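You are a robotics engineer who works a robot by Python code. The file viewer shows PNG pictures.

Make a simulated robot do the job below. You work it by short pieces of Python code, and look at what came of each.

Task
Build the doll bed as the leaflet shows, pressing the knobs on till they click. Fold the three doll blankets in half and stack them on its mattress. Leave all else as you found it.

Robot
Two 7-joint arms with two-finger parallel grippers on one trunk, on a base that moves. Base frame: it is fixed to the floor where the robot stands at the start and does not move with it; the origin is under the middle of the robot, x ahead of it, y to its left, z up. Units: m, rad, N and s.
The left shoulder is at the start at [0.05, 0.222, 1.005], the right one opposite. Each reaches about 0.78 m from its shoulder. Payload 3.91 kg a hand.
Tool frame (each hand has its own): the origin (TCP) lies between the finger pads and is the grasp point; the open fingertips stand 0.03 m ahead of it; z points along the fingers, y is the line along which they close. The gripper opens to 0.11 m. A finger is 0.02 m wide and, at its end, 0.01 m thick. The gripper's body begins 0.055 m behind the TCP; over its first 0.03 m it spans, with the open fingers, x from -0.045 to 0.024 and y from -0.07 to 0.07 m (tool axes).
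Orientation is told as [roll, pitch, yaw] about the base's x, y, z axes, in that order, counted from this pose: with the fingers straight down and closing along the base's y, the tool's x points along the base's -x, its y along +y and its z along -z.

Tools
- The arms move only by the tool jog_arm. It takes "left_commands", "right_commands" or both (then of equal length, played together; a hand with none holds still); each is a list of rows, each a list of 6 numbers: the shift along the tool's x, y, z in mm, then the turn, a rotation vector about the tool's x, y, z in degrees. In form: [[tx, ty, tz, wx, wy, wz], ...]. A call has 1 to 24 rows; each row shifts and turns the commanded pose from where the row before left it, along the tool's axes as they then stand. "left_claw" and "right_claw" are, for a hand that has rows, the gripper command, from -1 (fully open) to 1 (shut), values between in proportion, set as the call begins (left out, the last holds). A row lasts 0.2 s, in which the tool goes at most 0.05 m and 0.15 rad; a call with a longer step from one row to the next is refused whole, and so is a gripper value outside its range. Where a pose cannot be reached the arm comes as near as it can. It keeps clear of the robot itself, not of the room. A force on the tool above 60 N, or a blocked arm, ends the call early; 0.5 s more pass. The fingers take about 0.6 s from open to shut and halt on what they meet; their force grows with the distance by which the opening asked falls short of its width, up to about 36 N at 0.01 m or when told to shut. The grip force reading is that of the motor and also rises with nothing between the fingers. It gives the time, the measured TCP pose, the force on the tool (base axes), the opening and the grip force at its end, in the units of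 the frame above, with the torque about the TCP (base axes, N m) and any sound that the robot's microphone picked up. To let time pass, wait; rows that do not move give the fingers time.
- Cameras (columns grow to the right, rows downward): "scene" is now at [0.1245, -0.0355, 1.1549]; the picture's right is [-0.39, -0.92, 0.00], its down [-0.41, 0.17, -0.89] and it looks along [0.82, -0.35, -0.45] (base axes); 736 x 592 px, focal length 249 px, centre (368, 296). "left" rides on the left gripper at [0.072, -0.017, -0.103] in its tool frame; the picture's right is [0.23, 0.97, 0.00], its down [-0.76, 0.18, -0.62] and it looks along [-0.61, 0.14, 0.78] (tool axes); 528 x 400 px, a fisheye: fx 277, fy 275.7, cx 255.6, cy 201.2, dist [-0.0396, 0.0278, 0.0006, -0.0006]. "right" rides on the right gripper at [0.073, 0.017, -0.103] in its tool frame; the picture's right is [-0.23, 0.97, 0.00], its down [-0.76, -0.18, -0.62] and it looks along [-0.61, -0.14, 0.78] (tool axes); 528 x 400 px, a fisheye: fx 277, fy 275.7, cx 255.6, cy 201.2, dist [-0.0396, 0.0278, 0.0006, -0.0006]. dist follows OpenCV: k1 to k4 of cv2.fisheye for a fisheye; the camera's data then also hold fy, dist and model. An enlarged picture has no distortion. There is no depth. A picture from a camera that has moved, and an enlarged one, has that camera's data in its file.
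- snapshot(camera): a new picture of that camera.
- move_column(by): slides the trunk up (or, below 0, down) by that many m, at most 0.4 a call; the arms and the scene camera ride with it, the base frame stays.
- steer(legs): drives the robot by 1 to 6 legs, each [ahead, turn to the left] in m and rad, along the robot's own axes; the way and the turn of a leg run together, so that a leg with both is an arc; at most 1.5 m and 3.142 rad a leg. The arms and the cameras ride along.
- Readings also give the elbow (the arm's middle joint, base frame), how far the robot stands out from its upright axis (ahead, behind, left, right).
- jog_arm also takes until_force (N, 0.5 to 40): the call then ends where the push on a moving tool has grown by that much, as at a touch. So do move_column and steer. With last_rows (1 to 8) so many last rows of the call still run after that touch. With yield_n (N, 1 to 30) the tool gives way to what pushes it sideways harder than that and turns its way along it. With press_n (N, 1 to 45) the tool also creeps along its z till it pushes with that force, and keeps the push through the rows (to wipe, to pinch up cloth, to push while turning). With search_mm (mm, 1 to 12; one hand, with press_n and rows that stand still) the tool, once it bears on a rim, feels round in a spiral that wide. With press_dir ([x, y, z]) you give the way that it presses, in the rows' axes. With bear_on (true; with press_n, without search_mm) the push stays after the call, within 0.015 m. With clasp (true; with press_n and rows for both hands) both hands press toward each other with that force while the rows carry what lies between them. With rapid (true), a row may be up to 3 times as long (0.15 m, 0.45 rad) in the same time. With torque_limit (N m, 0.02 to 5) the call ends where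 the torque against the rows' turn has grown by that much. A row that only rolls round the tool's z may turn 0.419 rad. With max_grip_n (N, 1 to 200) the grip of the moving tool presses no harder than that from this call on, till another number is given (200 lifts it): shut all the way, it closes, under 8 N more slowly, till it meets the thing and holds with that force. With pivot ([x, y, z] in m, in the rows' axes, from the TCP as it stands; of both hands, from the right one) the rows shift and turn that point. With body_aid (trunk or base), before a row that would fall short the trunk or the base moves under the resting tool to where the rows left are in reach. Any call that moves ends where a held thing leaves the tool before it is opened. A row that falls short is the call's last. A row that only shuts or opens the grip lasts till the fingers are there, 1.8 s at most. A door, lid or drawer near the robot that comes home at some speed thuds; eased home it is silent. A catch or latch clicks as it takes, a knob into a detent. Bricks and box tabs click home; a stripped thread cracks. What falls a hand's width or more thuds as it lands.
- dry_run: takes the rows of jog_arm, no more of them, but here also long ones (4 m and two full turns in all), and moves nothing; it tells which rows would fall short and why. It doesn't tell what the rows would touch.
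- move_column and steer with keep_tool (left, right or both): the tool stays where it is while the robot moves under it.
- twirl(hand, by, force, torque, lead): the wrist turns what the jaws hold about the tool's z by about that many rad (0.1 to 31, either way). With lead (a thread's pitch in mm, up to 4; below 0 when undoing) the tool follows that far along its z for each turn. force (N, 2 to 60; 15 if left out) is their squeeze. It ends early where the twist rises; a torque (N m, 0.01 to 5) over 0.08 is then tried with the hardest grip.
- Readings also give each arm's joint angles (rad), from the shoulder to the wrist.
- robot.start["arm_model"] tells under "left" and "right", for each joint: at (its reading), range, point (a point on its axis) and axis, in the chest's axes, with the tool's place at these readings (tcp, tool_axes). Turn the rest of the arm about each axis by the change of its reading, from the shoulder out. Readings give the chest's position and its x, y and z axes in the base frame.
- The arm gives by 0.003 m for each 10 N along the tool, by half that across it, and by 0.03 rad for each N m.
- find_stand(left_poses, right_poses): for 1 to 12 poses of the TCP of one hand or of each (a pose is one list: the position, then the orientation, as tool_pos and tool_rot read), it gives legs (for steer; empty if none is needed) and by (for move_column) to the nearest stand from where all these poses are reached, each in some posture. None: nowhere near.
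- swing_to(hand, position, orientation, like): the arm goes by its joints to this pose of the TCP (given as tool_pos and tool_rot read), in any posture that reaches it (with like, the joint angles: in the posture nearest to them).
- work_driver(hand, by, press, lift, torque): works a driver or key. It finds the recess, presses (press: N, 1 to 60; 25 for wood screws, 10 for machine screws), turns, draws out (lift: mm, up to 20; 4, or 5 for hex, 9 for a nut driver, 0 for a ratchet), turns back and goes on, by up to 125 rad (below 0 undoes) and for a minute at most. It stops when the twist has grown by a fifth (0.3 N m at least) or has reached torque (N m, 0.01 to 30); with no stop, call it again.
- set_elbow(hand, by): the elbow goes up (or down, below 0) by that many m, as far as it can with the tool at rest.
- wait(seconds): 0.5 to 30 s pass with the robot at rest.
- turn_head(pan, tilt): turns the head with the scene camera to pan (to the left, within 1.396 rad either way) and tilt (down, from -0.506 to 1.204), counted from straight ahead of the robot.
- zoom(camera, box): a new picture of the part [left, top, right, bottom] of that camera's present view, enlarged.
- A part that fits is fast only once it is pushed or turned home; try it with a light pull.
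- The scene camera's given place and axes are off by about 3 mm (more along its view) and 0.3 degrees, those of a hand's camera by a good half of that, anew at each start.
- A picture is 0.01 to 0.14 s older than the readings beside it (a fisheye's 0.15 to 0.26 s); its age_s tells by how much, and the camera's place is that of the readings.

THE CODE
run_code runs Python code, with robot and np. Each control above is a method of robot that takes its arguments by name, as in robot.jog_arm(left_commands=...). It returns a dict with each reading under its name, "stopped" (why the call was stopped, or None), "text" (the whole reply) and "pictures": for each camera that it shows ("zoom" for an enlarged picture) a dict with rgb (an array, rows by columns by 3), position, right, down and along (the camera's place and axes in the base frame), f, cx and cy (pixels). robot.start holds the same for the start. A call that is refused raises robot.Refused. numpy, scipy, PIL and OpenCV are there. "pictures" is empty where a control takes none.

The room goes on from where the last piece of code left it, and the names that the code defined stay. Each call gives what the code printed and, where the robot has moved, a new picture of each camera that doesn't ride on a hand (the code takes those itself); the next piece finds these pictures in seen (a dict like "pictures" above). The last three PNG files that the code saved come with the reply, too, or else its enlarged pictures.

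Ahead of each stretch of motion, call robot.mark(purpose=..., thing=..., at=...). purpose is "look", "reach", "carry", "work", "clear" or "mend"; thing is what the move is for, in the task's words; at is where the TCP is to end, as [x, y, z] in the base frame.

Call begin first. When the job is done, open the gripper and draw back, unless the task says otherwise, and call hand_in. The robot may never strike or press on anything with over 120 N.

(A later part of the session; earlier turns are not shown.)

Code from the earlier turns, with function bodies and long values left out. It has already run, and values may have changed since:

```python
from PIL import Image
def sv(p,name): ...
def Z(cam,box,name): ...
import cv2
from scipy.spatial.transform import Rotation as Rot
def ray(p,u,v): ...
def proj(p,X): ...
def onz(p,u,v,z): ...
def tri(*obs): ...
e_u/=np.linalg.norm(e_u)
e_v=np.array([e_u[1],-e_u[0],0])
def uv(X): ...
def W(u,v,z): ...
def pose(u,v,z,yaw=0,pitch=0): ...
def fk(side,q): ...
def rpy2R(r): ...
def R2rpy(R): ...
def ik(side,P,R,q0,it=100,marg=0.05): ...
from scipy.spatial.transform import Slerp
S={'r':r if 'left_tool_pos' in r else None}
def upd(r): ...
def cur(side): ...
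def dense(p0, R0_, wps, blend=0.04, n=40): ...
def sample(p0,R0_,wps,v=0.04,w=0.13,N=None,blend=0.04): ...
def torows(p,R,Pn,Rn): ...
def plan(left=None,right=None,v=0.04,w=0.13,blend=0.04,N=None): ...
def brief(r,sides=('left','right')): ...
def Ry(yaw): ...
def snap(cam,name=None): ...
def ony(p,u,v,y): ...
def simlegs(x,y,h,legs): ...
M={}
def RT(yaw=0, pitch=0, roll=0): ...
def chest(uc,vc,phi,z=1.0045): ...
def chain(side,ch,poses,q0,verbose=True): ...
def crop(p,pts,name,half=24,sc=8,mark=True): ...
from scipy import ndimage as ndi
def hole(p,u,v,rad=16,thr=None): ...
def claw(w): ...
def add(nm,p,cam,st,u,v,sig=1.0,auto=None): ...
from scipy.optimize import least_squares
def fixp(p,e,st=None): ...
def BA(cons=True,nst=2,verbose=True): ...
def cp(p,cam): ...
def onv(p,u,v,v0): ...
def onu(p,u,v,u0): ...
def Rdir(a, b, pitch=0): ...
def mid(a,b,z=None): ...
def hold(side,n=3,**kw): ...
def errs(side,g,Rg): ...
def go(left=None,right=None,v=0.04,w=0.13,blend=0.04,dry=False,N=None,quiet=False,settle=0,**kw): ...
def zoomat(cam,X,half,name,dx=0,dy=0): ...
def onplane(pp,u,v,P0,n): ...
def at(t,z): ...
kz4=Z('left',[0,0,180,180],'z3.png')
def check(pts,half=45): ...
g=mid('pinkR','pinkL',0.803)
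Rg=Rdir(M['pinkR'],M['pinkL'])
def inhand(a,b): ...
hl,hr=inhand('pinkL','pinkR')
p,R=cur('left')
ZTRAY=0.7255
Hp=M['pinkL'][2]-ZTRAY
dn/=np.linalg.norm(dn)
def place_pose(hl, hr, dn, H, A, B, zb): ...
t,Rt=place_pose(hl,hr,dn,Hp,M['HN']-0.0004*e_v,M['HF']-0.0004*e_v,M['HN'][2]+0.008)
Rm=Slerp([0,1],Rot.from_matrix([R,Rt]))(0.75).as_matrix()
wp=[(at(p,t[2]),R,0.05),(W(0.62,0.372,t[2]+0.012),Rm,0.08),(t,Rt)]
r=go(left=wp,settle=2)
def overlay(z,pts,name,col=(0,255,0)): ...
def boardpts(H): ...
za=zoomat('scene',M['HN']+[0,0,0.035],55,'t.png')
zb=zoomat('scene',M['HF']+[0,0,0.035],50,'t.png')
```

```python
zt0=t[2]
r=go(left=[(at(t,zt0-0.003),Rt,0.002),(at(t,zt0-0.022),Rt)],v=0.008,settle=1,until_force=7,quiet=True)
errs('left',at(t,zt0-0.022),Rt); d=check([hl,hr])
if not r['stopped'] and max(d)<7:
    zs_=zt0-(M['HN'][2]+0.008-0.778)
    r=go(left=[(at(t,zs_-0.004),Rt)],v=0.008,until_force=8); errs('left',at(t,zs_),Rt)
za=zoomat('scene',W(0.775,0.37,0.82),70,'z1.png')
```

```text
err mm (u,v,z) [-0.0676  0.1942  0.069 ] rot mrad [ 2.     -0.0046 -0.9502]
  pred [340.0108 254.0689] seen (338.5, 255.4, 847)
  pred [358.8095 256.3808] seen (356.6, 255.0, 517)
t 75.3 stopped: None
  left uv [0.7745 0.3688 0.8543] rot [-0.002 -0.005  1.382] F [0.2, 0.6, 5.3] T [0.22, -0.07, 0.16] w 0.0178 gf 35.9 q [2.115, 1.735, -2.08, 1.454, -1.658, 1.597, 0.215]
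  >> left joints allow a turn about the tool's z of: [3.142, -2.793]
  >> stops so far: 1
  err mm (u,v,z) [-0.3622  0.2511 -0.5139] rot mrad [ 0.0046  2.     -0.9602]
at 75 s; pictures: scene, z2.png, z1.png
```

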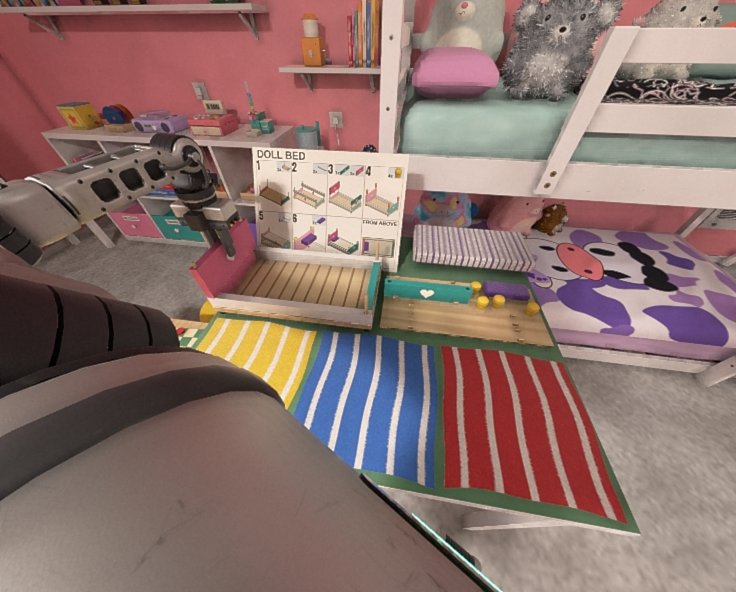

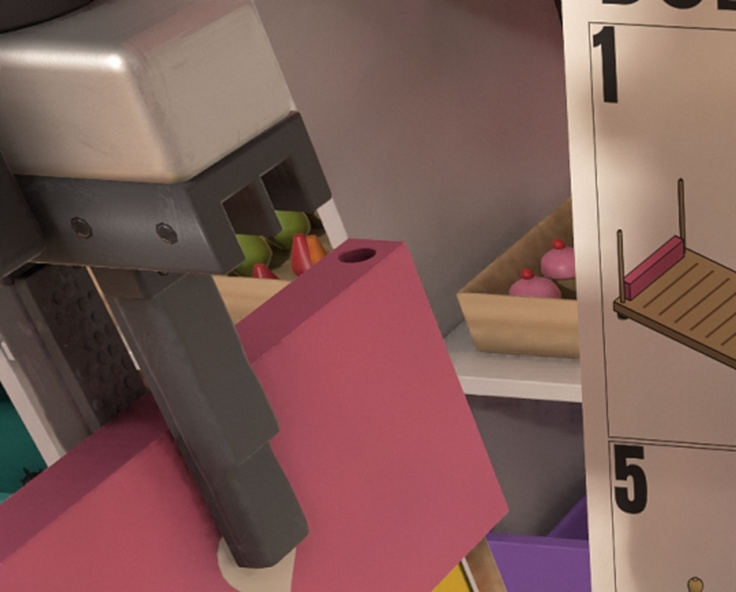

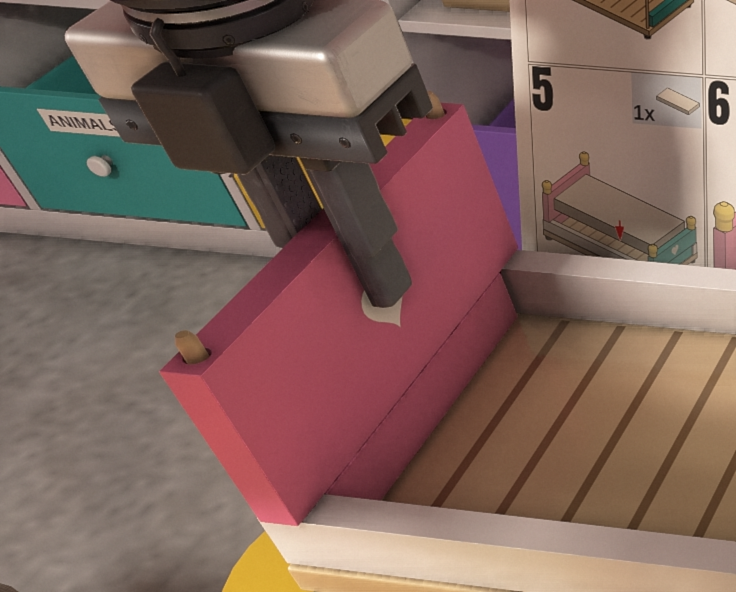

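```python
robot.mark(purpose='clear',thing='pink headboard',at=list(at(t,0.92)))
hold('left',2,left_claw=claw(0.034))
p,R=cur('left')
g=mid('tealR','tealL',0.765); Rg=Rdir(M['tealR'],M['tealL'])
robot.mark(purpose='reach',thing='teal footboard',at=list(g))
r=go(left=[(at(p,0.925),R,0.025),(at(g,0.90),Rg,0.06),(g,Rg)],settle=1)
errs('left',g,Rg)
r=hold('left',3,left_claw=1.0); errs('left',g,Rg)
assert 0.015<r['left_grip_width']<0.02
hl,hr=inhand('tealL','tealR')
p,R=cur('left'); Ht=M['tealL'][2]-ZTRAY
dn=R.T@np.array([0,0,-1.]); dn[1]=0; dn/=np.linalg.norm(dn); hl[1]=0; hr[1]=0
t,Rt=place_pose(hl,hr,dn,Ht,M['FN']-0.0004*e_v,M['FF']-0.0004*e_v,M['FN'][2]+0.008)
print(uv(t),R2rpy(Rt))
wp=[(at(p,t[2]+0.006),R,0.02),(t,Rt)]
go(left=wp,dry=True)
```

```text
t 76.5 stopped: None
  left uv [0.7745 0.369  0.8543] rot [-0.002 -0.005  1.382] F [-0.6, -0.3, 0.8] T [0.15, -0.02, 0.15] w 0.0336 gf 0.0 q [2.115, 1.735, -2.077, 1.456, -1.66, 1.599, 0.215]
  >> left joints allow a turn about the tool's z of: [3.142, -2.793]
  >> stops so far: 1
t 80.7 stopped: None
  left uv [0.2833 0.3907 0.7637] rot [-0.003  0.002 -0.18 ] F [-0.7, -2.0, 1.3] T [0.28, -0.01, 0.11] w 0.0336 gf 0.1 q [1.576, 0.469, -1.988, 1.201, -1.412, 1.183, -0.389]
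  >> left joints allow a turn about the tool's z of: [2.618, -3.491]
  >> stops so far: 1
  err mm (u,v,z) [-0.926  -0.6279 -1.3   ] rot mrad [-3.0189 -1.9714  2.2006]
t 81.7 stopped: None
  left uv [0.2833 0.3909 0.7637] rot [-0.005  0.002 -0.18 ] F [-1.1, -1.3, 1.1] T [0.14, -0.03, 0.13] w 0.0175 gf 35.7 q [1.576, 0.469, -1.988, 1.201, -1.412, 1.183, -0.391]
  >> left joints allow a turn about the tool's z of: [2.618, -3.491]
  >> stops so far: 1
  err mm (u,v,z) [-0.8881 -0.4315 -1.3   ] rot mrad [-5.0188 -1.9524  2.2026]
tealL [372.17   299.5688] (372.6, 299.9, 590) [-94.8806  -0.5518  -6.6673]
tealR [373.299  304.0522] (373.2, 304.6, 624) [93.2207 -0.0246 -6.2376]
[0.4185 0.3707 0.8795] [0.     0.002  1.3831]
17 rows; every row is in reach
at 82 s; pictures: scene, z1.png, z2.png
```

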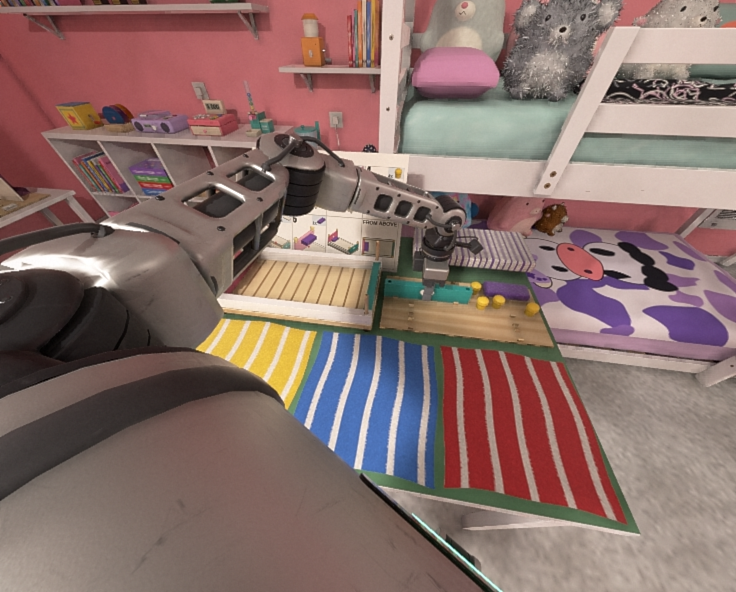

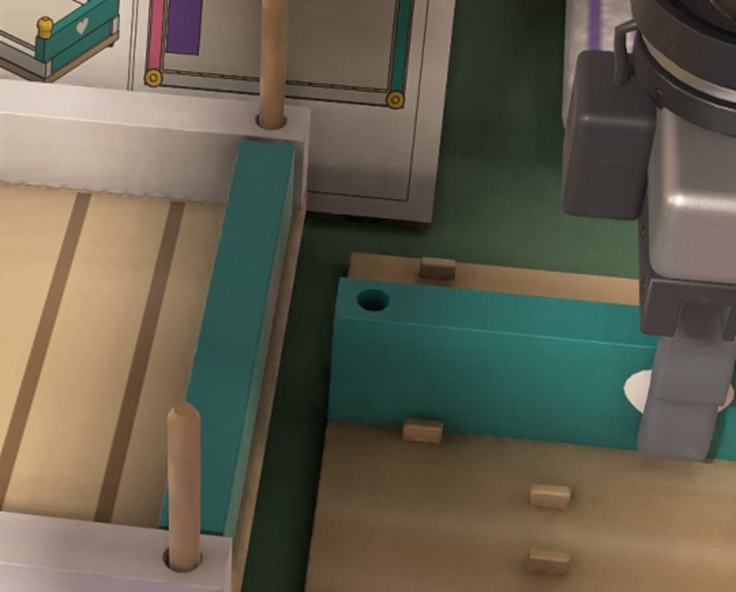

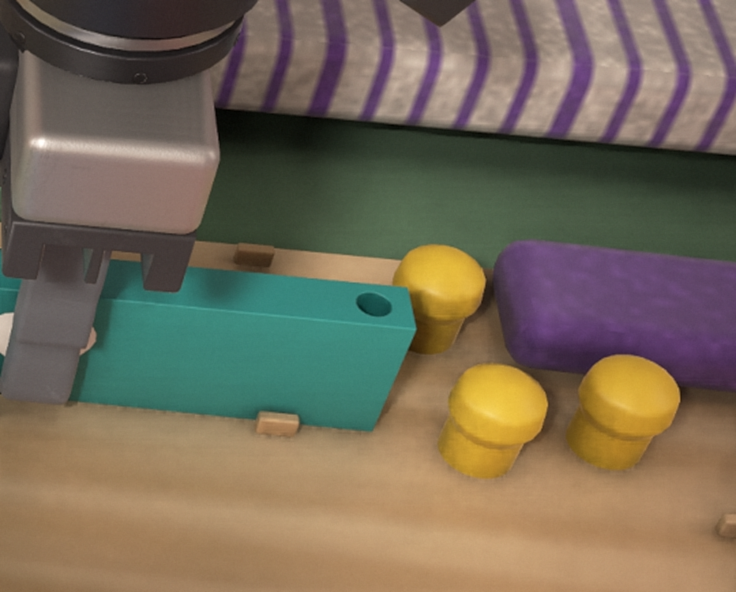

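```python
robot.mark(purpose='carry',thing='teal footboard',at=list(at(t,0.816)))
r=go(left=[(at(p,0.80),R,0.02),(at(p+0.02*e_u,t[2]+0.012),Slerp([0,1],Rot.from_matrix([R,Rt]))(0.2).as_matrix(),0.035),(t,Rt)],settle=2); errs('left',t,Rt)
za=zoomat('scene',M['FN']+[0,0,0.02],55,'t.png'); zb=zoomat('scene',M['FF']+[0,0,0.02],50,'t.png')
overlay(za,boardpts(Ht)+[M['FN']],'z1.png'); overlay(zb,boardpts(Ht)+[M['FF']],'z2.png')
kz5=cp(Z('scene',[455,262,555,342],'z3.png'),'scene')
```

```text
t 85.2 stopped: None
  left uv [0.4191 0.3711 0.8793] rot [ 0.004 -0.002  1.379] F [-1.5, -1.0, -1.0] T [0.2, -0.08, 0.07] w 0.0175 gf 36.2 q [1.962, 0.944, -2.091, 1.682, -1.361, 1.351, 1.126]
  >> left joints allow a turn about the tool's z of: [4.014, -1.92]
  >> stops so far: 1
  err mm (u,v,z) [ 0.5309  0.371  -0.2425] rot mrad [ 3.9965 -4.0035 -4.1432]
at 85 s; pictures: scene, z1.png, z2.png, z3.png
```

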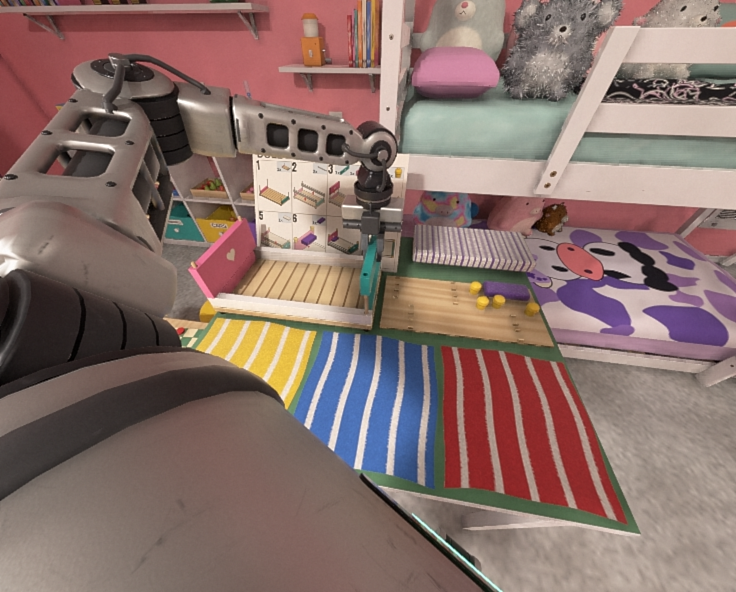

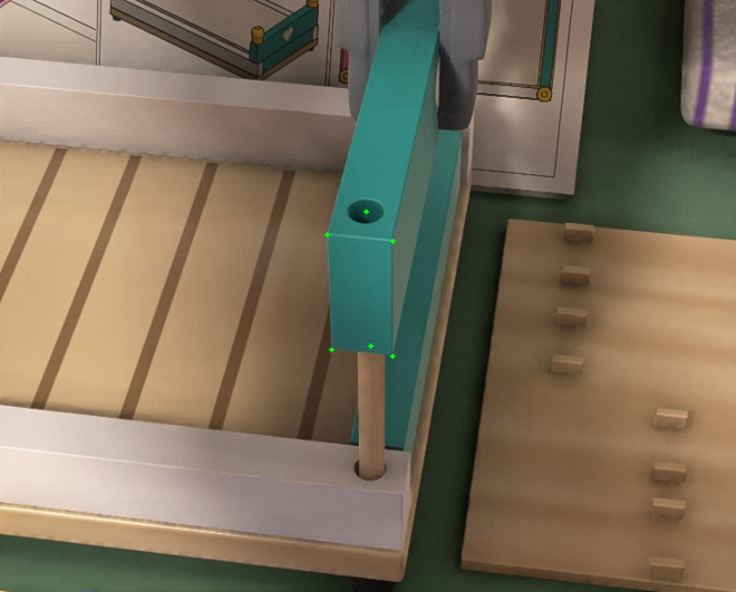

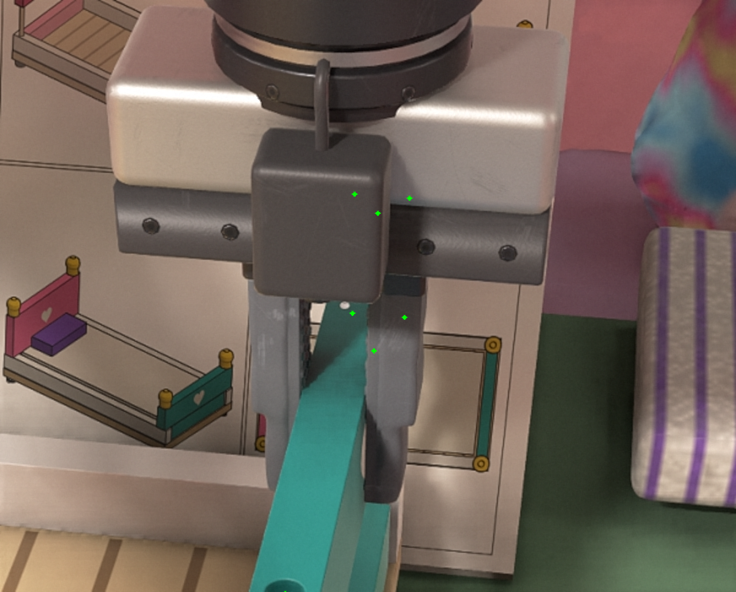

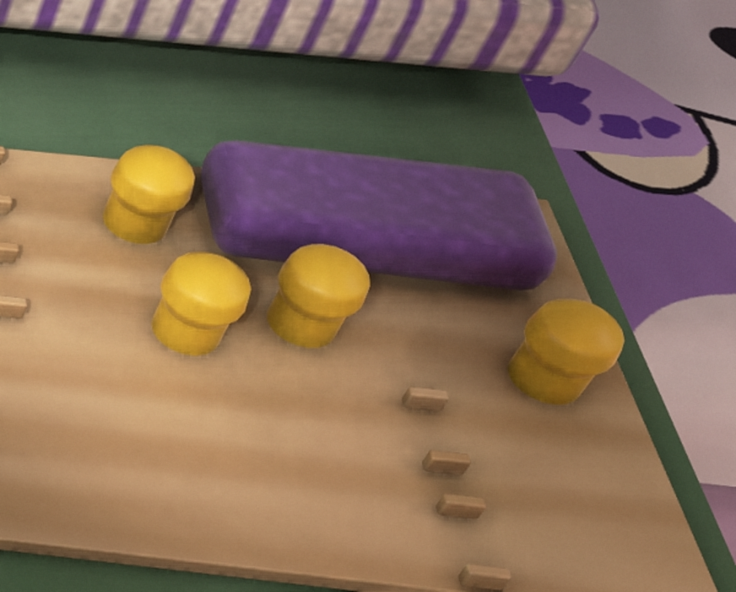

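```python
zt0=t[2]
r=go(left=[(at(t,zt0-0.003),Rt,0.002),(at(t,zt0-0.022),Rt)],v=0.008,settle=1,until_force=7,quiet=True)
errs('left',at(t,zt0-0.022),Rt); d=check([hl])
if not r['stopped'] and max(d)<7:
    zs_=zt0-(M['FN'][2]+0.008-0.778)
    r=go(left=[(at(t,zs_-0.004),Rt)],v=0.008,until_force=7); errs('left',at(t,zs_),Rt)
za=zoomat('scene',W(0.42,0.34,0.80),60,'z1.png')
```

```text
err mm (u,v,z) [-0.2546  0.5225 -0.3425] rot mrad [0.0102 3.     0.8628]
  pred [371.7594 265.375 ] seen (370.9, 265.7, 1006)
t 88.9 stopped: None
  left uv [0.4182 0.371  0.8157] rot [-0.002  0.002  1.384] F [0.8, -0.4, 5.2] T [0.14, -0.11, 0.04] w 0.0175 gf 36.5 q [1.824, 0.92, -2.121, 1.662, -1.445, 1.216, 1.154]
  >> left joints allow a turn about the tool's z of: [4.014, -1.92]
  >> stops so far: 1
  err mm (u,v,z) [-0.3114  0.228  -0.5294] rot mrad [0.0068 2.     0.8608]
at 89 s; pictures: scene, z1.png
```

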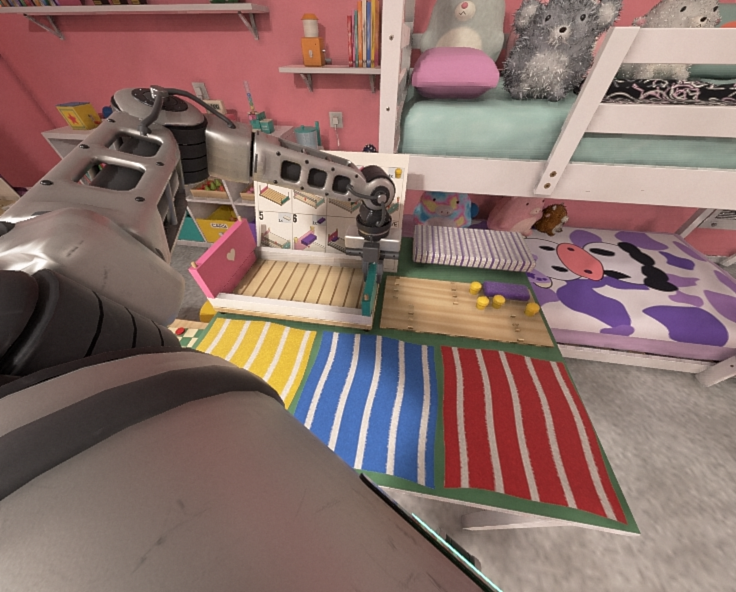

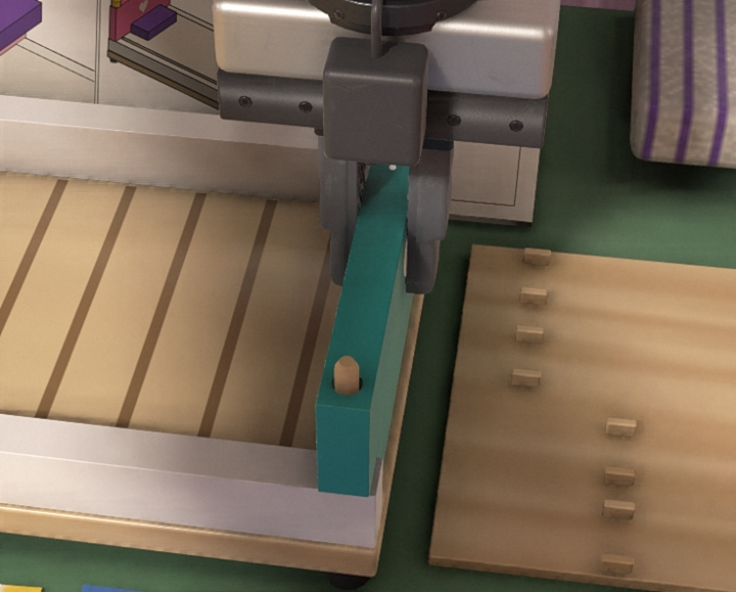

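```python
KZ4=cp(kz4,'left')
def ymask(p):
    hsv=cv2.cvtColor(p['rgb'],cv2.COLOR_RGB2HSV); return (hsv[...,0]>=15)&(hsv[...,0]<=32)&(hsv[...,1]>165)
def contour(p,u,v):
    m=ndi.binary_fill_holes(ndi.binary_opening(ymask(p),iterations=1)); lab,n=ndi.label(m); mm=(lab==lab[v,u]).astype(np.uint8)
    return cv2.findContours(mm,cv2.RETR_EXTERNAL,cv2.CHAIN_APPROX_NONE)[0][0][:,0].astype(float)
ang=np.linspace(0,2*np.pi,32,endpoint=False); dirs=np.stack([np.cos(ang),np.sin(ang)],1)
def knobpts(c,sh,ax=None):
    rb,rh,zw,ztop=sh
    prof=[(rb,0),(rh,zw),(rh*0.93,zw+(ztop-zw)*0.4),(rh*0.65,zw+(ztop-zw)*0.78),(0.001,ztop)]
    return np.concatenate([c+np.c_[dirs*r_,np.full(32,z_)] for r_,z_ in prof])
KO={'k1':[(kz5,575,335)],'k2':[(kz5,322,280),(KZ4,470,228)],'k3':[(kz5,205,288),(KZ4,490,392)],'k4':[(kz5,152,178),(KZ4,352,384)]}
KS={k:[(p_,(contour(p_,u,v)@dirs.T).max(0)+0.5) for p_,u,v in o] for k,o in KO.items()}
def kres(x):
    r_=[]
    for i,k in enumerate(KO):
        c=np.r_[x[5+2*i:7+2*i],x[4]]
        for p_,sup in KS[k]: r_+=list(((proj(p_,knobpts(c,x[:4]))@dirs.T).max(0)-sup)*(1 if p_ is kz5 else 0.4))
    r_.append((x[4]-0.726)/0.0003)
    return np.array(r_)
x0=np.r_[0.011,0.0135,0.024,0.034,0.726,np.concatenate([M[k][:2] for k in KO])]
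sol=least_squares(kres,x0,x_scale=0.001,loss='soft_l1'); print(sol.x[:5],np.sqrt((sol.fun**2).mean()))
KSH=sol.x[:4]; ZTRAY=sol.x[4]
for i,k in enumerate(KO): M[k]=np.r_[sol.x[5+2*i:7+2*i],ZTRAY]; print(k,uv(M[k]))
overlay(kz5,np.concatenate([knobpts(M[k],KSH)[::4] for k in KO]),'z1.png')
pil=[uv(onz(kz5,u,v,0.745)) for u,v in[(218,143),(527,173),(549,248),(212,216)]]; print(np.array(pil))
x,y,h=S['r']['robot x, y, heading']; Cc=np.array(S['r']['chest position']); Rc=np.array(S['r']['chest axes']).T
SHL=Cc+Rc@np.array([0.05,0.222,0]); SHR=Cc+Rc@np.array([0.05,-0.222,0]); print(uv(SHL),uv(SHR))
for k in list(KO)+['HN','HF','FN','FF']: print(k,np.linalg.norm((M[k]-SHL)[:2]),np.linalg.norm((M[k]-SHR)[:2]))
```

```text
[0.0107 0.013  0.0217 0.0312 0.7252] 0.5687334038864783
k1 [0.0359 0.3761 0.7252]
k2 [0.1099 0.3896 0.7252]
k3 [0.1491 0.3804 0.7252]
k4 [0.1589 0.4313 0.7252]
[[0.1324 0.4555 0.745 ]
 [0.0279 0.4557 0.745 ]
 [0.031  0.4182 0.745 ]
 [0.1408 0.417  0.745 ]]
[ 0.5413 -0.0313  1.0651] [ 0.1457 -0.233   1.065 ]
k1 0.6491703625112748 0.6189075314889454
k2 0.6026972646297034 0.623586485669423
k3 0.5686235198039138 0.6133499381761087
k4 0.6002411077910021 0.6644305788682964
HN 0.38511074038178766 0.8084229461815068
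HF 0.547218773522884 0.9386439226262597
FN 0.3311822587172799 0.5774649939101284
FF 0.5106897724524685 0.7489779364894971
at 89 s; pictures: z1.png
```

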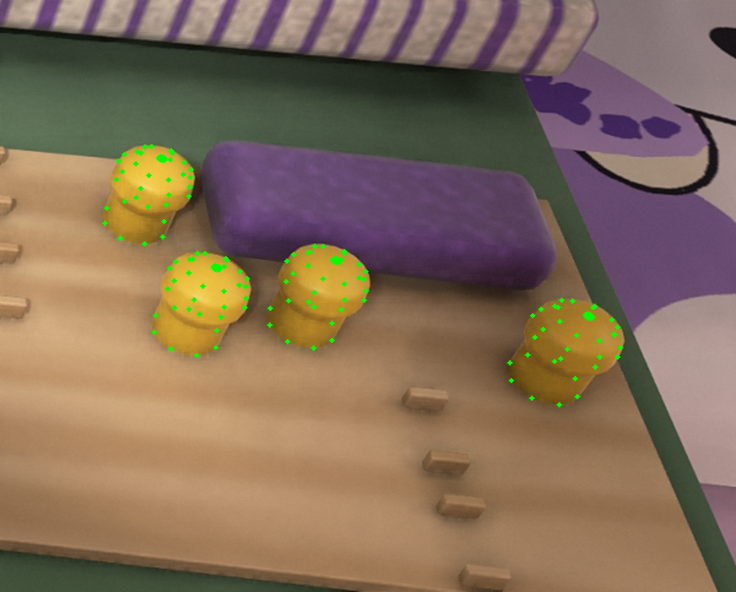

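```python
print(np.array([uv(onz(KZ4,u,v,0.738)) for u,v in[(411,312),(400,60),(245,258),(160,2),(330,303)]]))
ez=np.array([0,0,1.])
def Rk(du,dv,beta):
    d=du*e_u+dv*e_v; d/=np.linalg.norm(d); b=np.radians(beta)
    z=np.sin(b)*d-np.cos(b)*ez; x=np.cos(b)*d+np.sin(b)*ez
    return np.stack([x,np.cross(z,x),z],1)
def kgrasp(k,du,dv,beta):
    R=Rk(du,dv,beta); b=np.radians(beta); d=(0.016-0.01*np.sin(b))/np.cos(b)
    return M[k]+[0,0,0.022]-(0.03-d)*R[:,2],R
robot.mark(purpose='clear',thing='teal footboard',at=list(at(t,0.87)))
hold('left',2,left_claw=claw(0.038))
p,R=cur('left')
g,Rg=kgrasp('k3',-0.6,0.8,14)
wp=[(at(p,0.875),R,0.015),(g+[0,0,0.10],Rg,0.05),(g+[0,0,0.03],Rg)]
go(left=wp+[(g,Rg)],dry=True)
robot.mark(purpose='reach',thing='first knob',at=list(g))
r=go(left=wp,settle=3); errs('left',g,Rg)
za=zoomat('left',M['k3']+[0,0,0.02],80,'t.png')
overlay(za,np.concatenate([knobpts(M[k],KSH)[::4] for k in KO]),'z1.png')
zb=zoomat('scene',W(0.42,0.36,0.82),60,'t.png'); overlay(zb,[M['FN'],M['FF']],'z2.png')
```

```text
[[0.1313 0.4117 0.738 ]
 [0.084  0.4101 0.738 ]
 [0.1303 0.4632 0.738 ]
 [0.0896 0.463  0.738 ]
 [0.1355 0.4392 0.738 ]]
t 90.1 stopped: None
  left uv [0.4182 0.371  0.8156] rot [-0.003  0.002  1.384] F [-0.3, -0.6, -0.1] T [0.09, -0.04, 0.05] w 0.0374 gf 0.0 q [1.824, 0.92, -2.119, 1.663, -1.447, 1.218, 1.155]
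  >> left joints allow a turn about the tool's z of: [4.014, -1.92]
  >> stops so far: 1
12 rows; every row is in reach
t 93.2 stopped: None
  left uv [0.1513 0.3761 0.7901] rot [0.002 0.248 0.735] F [0.3, -0.5, 1.5] T [0.16, 0.0, 0.1] w 0.0374 gf 0.1 q [1.588, 0.185, -1.96, 1.061, -1.532, 1.054, 0.737]
  >> left joints allow a turn about the tool's z of: [3.665, -2.269]
  >> stops so far: 1
  err mm (u,v,z) [-0.1269 -1.1308 27.4168] rot mrad [-1.7561 -3.7456 -2.176 ]
at 93 s; pictures: scene, z1.png, t.png, z2.png
```

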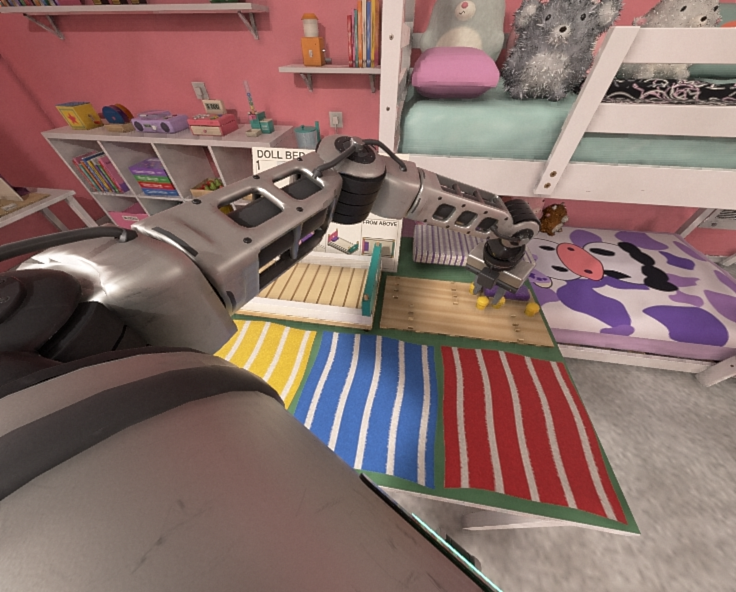

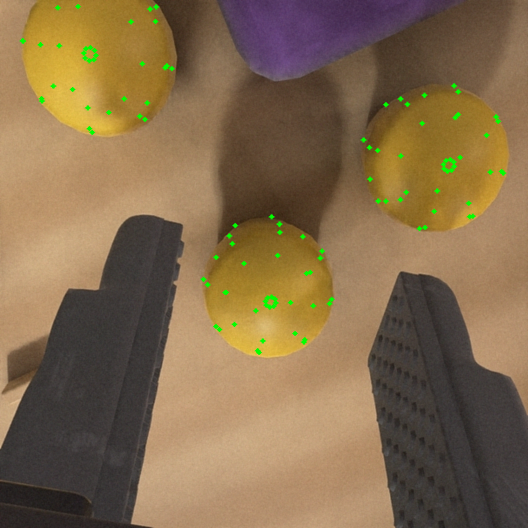

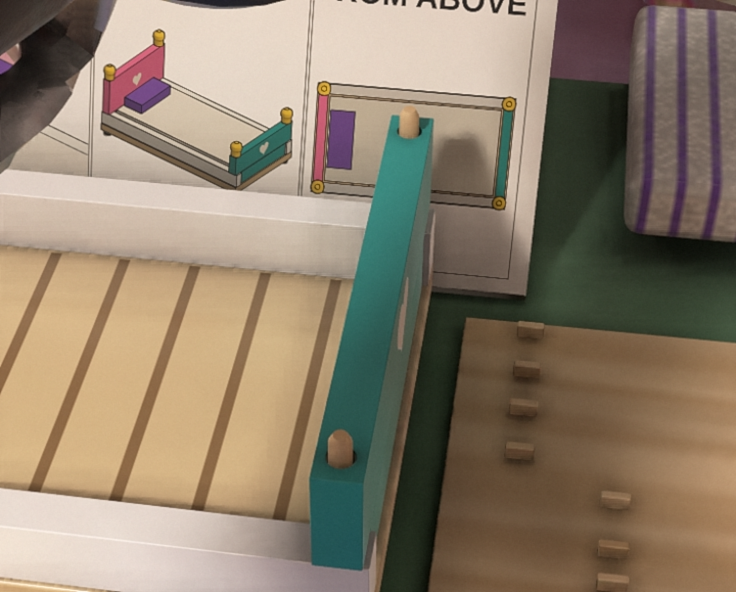

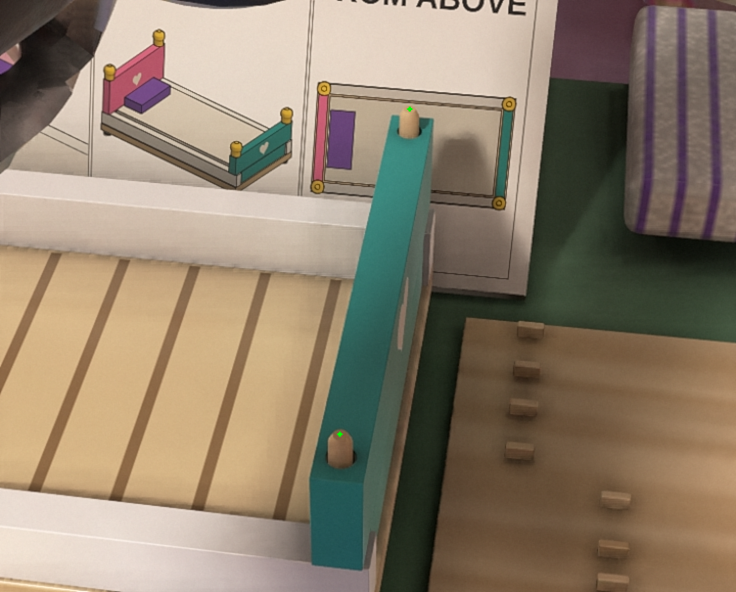

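```python
r=go(left=[(g,Rg)],v=0.02,quiet=True)
r=hold('left',4,left_claw=1.0); errs('left',g,Rg)
p,R=cur('left')
kb=R.T@(M['k3']-p); ka=R.T@ez; print('knob base in tool',kb*1000,ka)
za=zoomat('left',M['k3']+[0,0,0.02],60,'t.png')
overlay(za,knobpts(M['k3'],KSH)[::2],'z1.png')
zb=zoomat('scene',M['k3']+[0,0,0.02],40,'t.png'); overlay(zb,knobpts(M['k3'],KSH)[::2],'z2.png')
```

```text
t 95.4 stopped: None
  left uv [0.1515 0.3778 0.7631] rot [0.002 0.248 0.735] F [0.5, -0.3, 0.0] T [0.17, 0.09, 0.04] w 0.025 gf 36.1 q [1.532, 0.164, -1.972, 1.011, -1.552, 1.014, 0.721]
  >> left joints allow a turn about the tool's z of: [3.665, -2.269]
  >> stops so far: 1
  err mm (u,v,z) [0.097  0.5574 0.4168] rot mrad [-1.7561 -3.7456 -2.176 ]
knob base in tool [-5.9362  0.3309 37.64  ] [ 0.2455  0.0019 -0.9694]
at 95 s; pictures: scene, z1.png, t.png, z2.png
```

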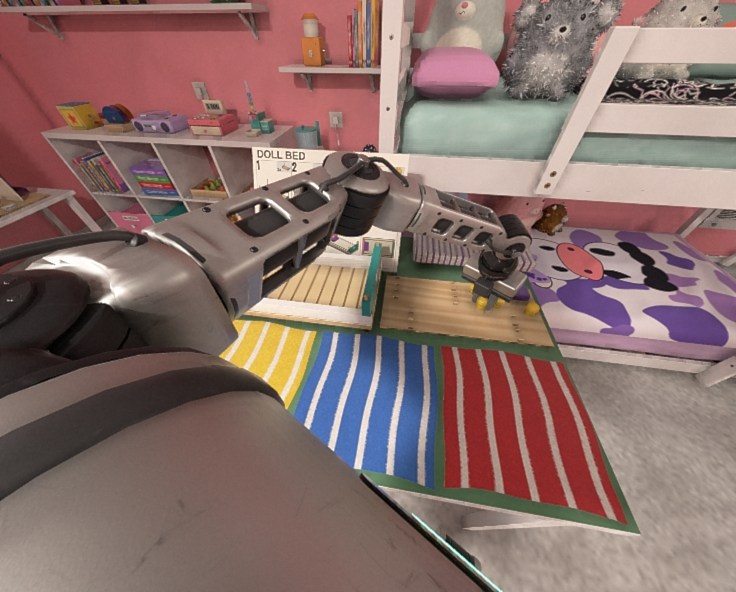

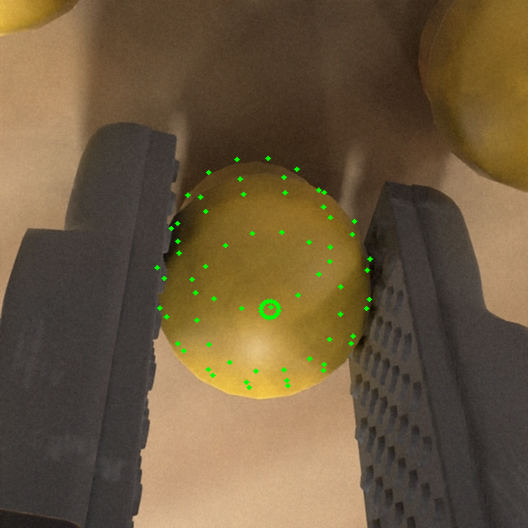

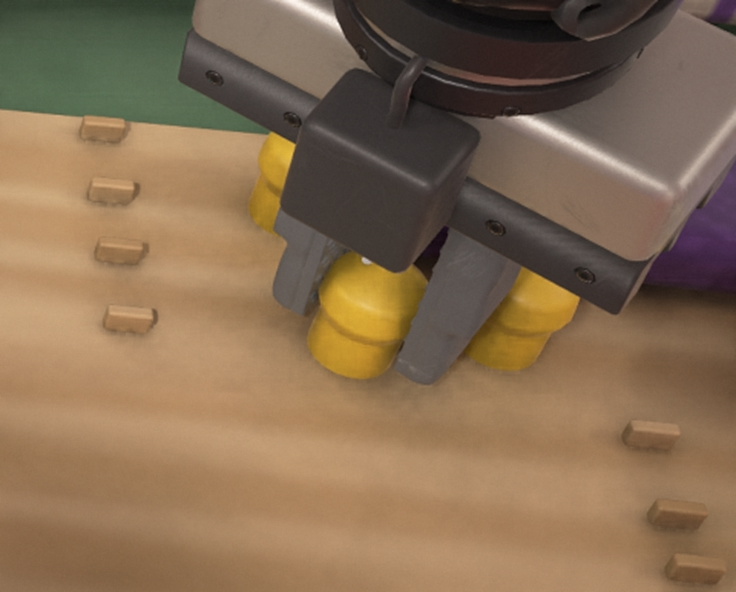

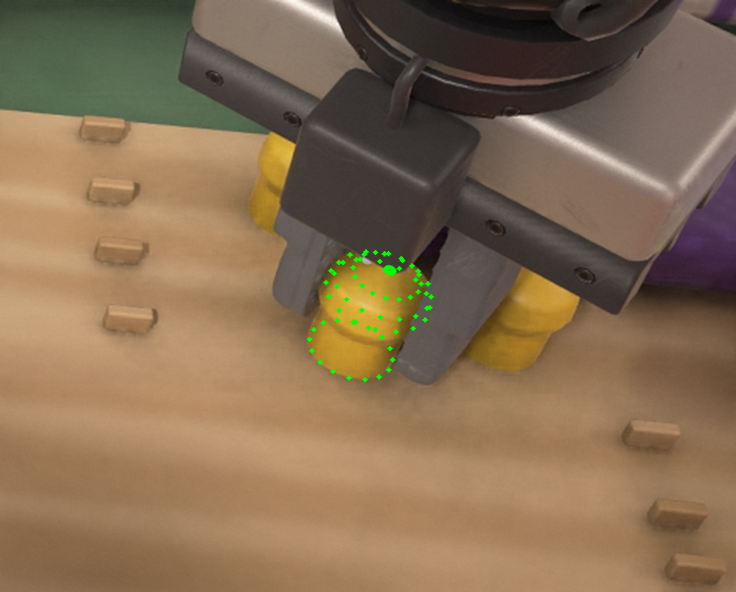

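```python
def kplace(post,du,dv,zb):
    a=ka.copy(); a[1]=0; a/=np.linalg.norm(a); beta=np.degrees(np.arctan2(a[0],-a[2]))
    Rt=Rk(du,dv,beta); k=kb.copy(); k[1]=0
    return np.r_[post[:2],zb]-Rt@k,Rt
def knobnow():
    p,R=cur('left'); k=kb.copy(); k[1]=0; a=ka.copy(); a[1]=0; a/=np.linalg.norm(a)
    Bm=np.stack([np.cross([0,1,0],a),[0,1,0],a],1)
    return p+(k+knobpts(np.zeros(3),KSH)@Bm.T)@R.T
kb[0]-=0.0004
post=M['FN']-0.0003*e_v
t,Rt=kplace(post,0,1,post[2]+0.005)
robot.mark(purpose='carry',thing='first knob',at=list(t-[0,0,0.016]))
r=go(left=[(p+[0,0,0.06],R,0.03),(t+[0,0,0.03]-0.05*e_u,Rt,0.04),(t,Rt)],settle=3); errs('left',t,Rt)
za=zoomat('left',post+[0,0,0.015],60,'t.png'); overlay(za,list(knobnow()[::2])+[M['FN']],'z1.png')
zb=zoomat('scene',post+[0,0,0.01],35,'t.png'); overlay(zb,list(knobnow()[:32:2])+[M['FN']],'z2.png')
```

```text
t 98.3 stopped: None
  left uv [0.4175 0.2715 0.8772] rot [-0.007  0.248  1.377] F [-0.6, -0.3, 0.4] T [0.16, -0.06, 0.21] w 0.025 gf 35.8 q [2.091, 1.037, -2.178, 2.265, -1.721, 1.319, 1.672]
  >> left joints allow a turn about the tool's z of: [4.712, -1.222]
  >> stops so far: 1
  err mm (u,v,z) [-0.7873 -1.2375  0.8431] rot mrad [-0.0103  6.7858 -1.4714]
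at 98 s; pictures: scene, z1.png, t.png, z2.png
```

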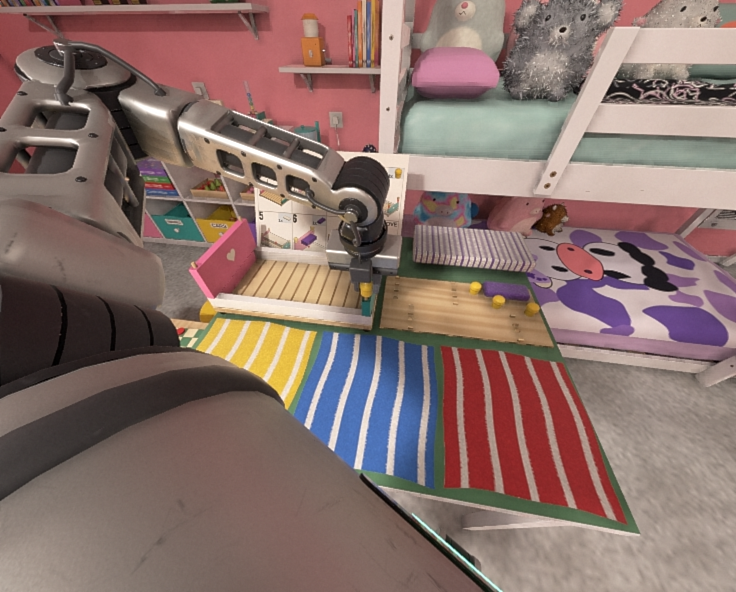

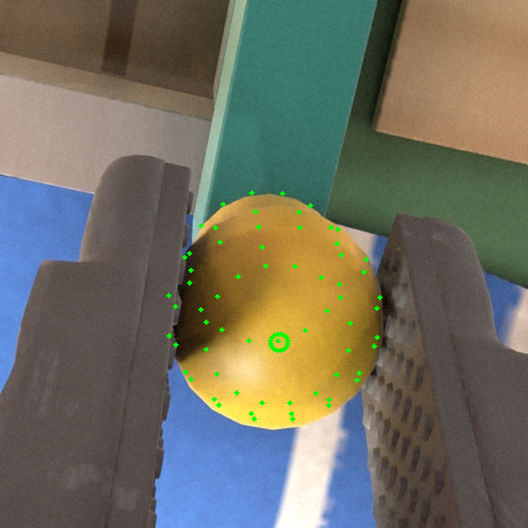

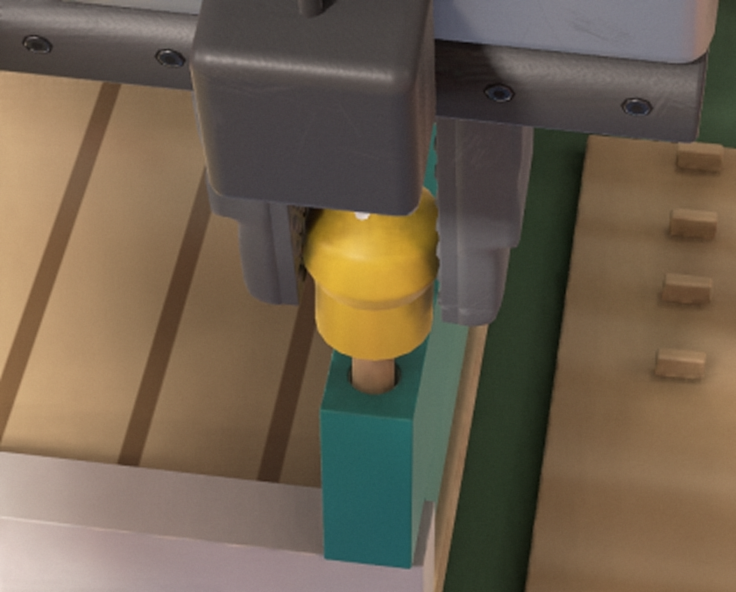

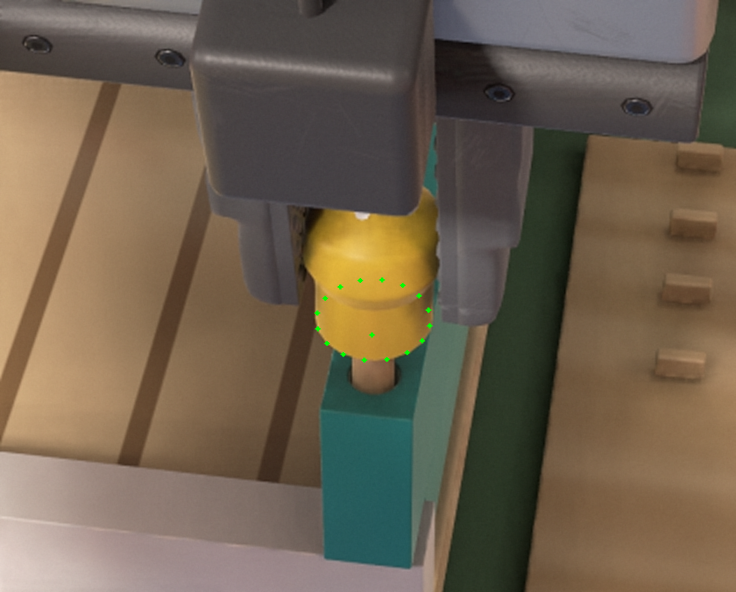

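```python
robot.mark(purpose='work',thing='first knob',at=list(t-[0,0,0.016]))
r=go(left=[(t-[0,0,0.001],Rt,0.001),(t-[0,0,0.020],Rt)],v=0.004,until_force=8); errs('left',t,Rt)
p,R=cur('left'); print('knob base z',(p+R@kb)[2])
zb=zoomat('scene',post+[0,0,0.0],35,'t.png'); overlay(zb,list(knobnow()[:32:2])+[M['FN']],'z2.png')
```

```text
t 100.4 stopped: stopped in row 7 (left hand): the force on the tool changed by as much as was asked; the commanded pose now lies on the row's line, as far along as the tool got
  left uv [0.4177 0.2728 0.8616] rot [0.002 0.25  1.387] F [-0.5, -0.3, 0.2] T [0.16, -0.1, 0.16] w 0.025 gf 35.9 q [2.002, 1.054, -2.14, 2.262, -1.784, 1.314, 1.689]
  >> left joints allow a turn about the tool's z of: [4.712, -1.222]
  >> stops so far: 1
  >> stopped in row 7 (left hand): the force on the tool changed by as much as was asked; the commanded pose now lies on the row's line, as far along as the tool got
  err mm (u,v,z) [ -0.541    0.0389 -14.7569] rot mrad [-2.0061 -1.9315  6.3174]
knob base z 0.8235631988856839
at 100 s; pictures: scene, t.png, z2.png
```

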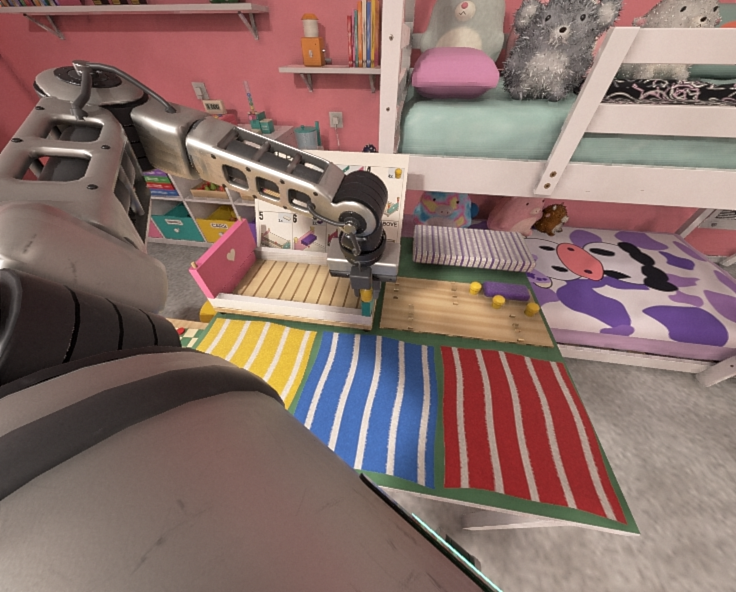

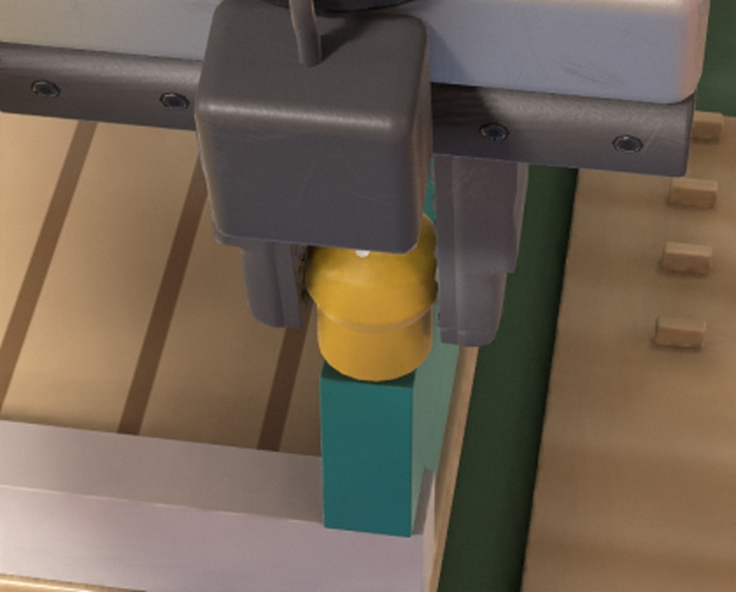

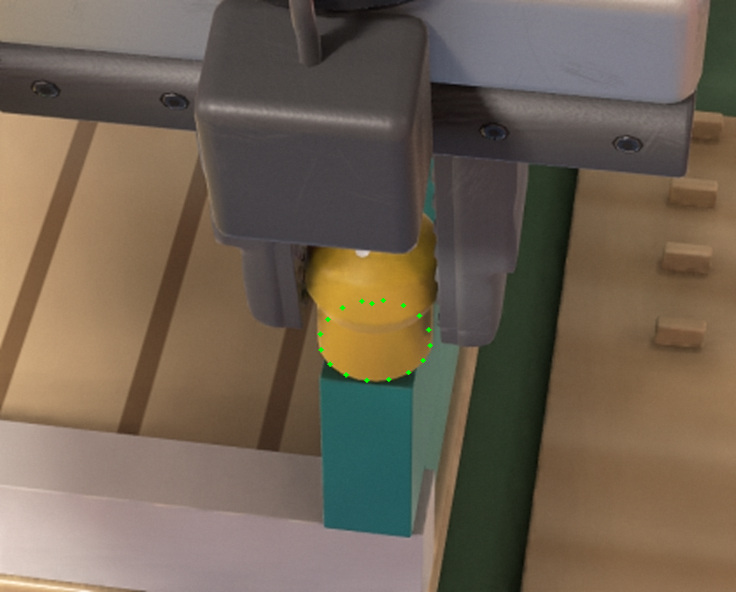

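```python
p,R=cur('left')
r=hold('left',5,press_n=22,press_dir=[float(x) for x in R.T@(-ez)])
p,R=cur('left'); print('knob base z',(p+R@kb)[2])
zb=zoomat('scene',post+[0,0,0.0],35,'t.png'); overlay(zb,list(knobnow()[:32:2])+[M['FN']],'z2.png')
```

```text
t 101.5 stopped: None
  left uv [0.4181 0.2726 0.8603] rot [0.002 0.258 1.389] F [4.9, 0.2, 21.6] T [0.16, -0.14, 0.21] w 0.025 gf 36.7 q [1.993, 1.052, -2.138, 2.264, -1.801, 1.314, 1.698]
  >> left joints allow a turn about the tool's z of: [4.712, -1.222]
  >> heard: snap
  >> stops so far: 1
knob base z 0.8222897985968911
at 102 s; pictures: scene, t.png, z2.png
```

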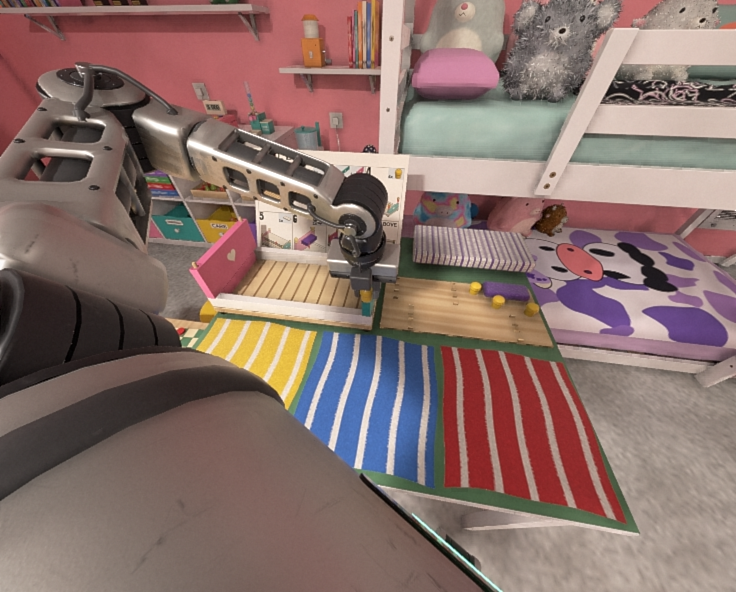

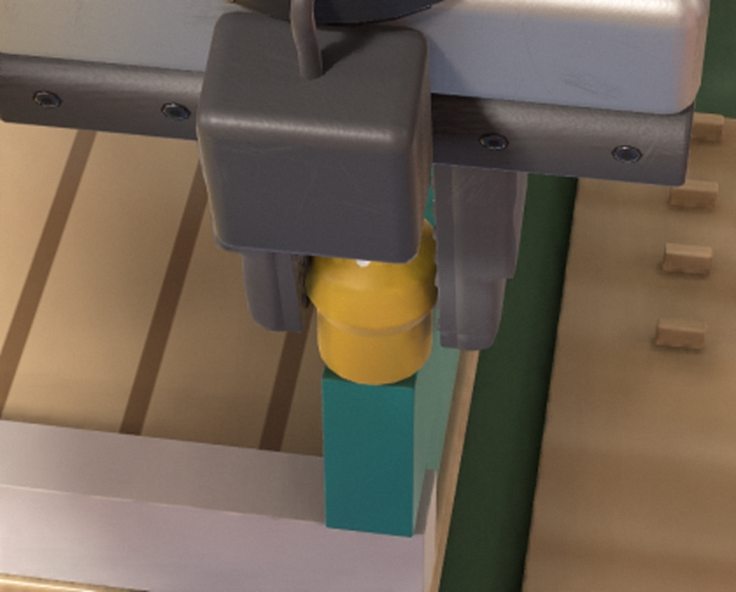

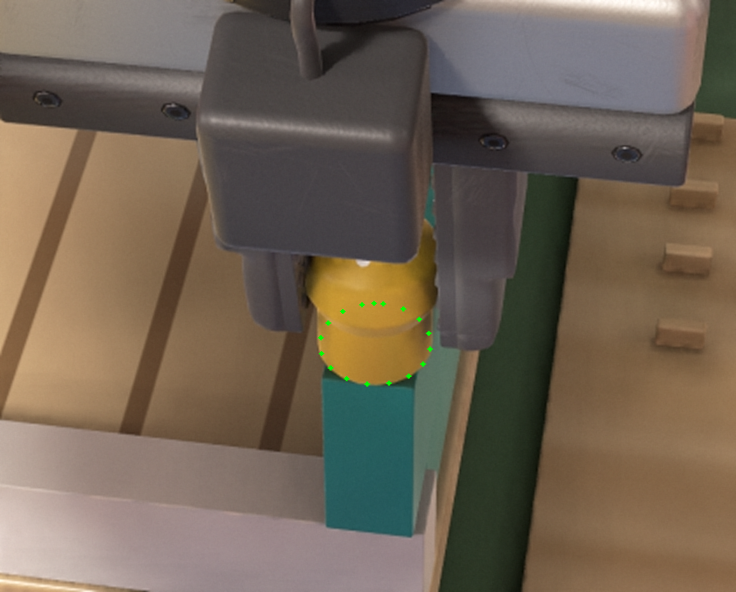

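```python
p0,R=cur('left')
up=[float(x) for x in R.T@ez*1000]
def uprow(d): return [up[0]*d,up[1]*d,up[2]*d,0,0,0]
r=upd(robot.jog_arm(left_commands=[uprow(0.0015),uprow(0.0015),[0]*6,[0]*6])); brief(r,['left'])
print('rise mm',(cur('left')[0]-p0)*1000)
zb=zoomat('scene',post+[0,0,-0.03],50,'z1.png')
```

```text
t 102.4 stopped: None
  left uv [0.4181 0.2727 0.8603] rot [0.002 0.257 1.389] F [3.3, 0.0, 13.3] T [0.15, 0.06, 0.17] w 0.025 gf 35.8 q [1.991, 1.056, -2.135, 2.264, -1.798, 1.316, 1.695]
  >> left joints allow a turn about the tool's z of: [4.712, -1.222]
  >> stops so far: 1
rise mm [ 0.  -0.1  0. ]
at 102 s; pictures: scene, z1.png
```

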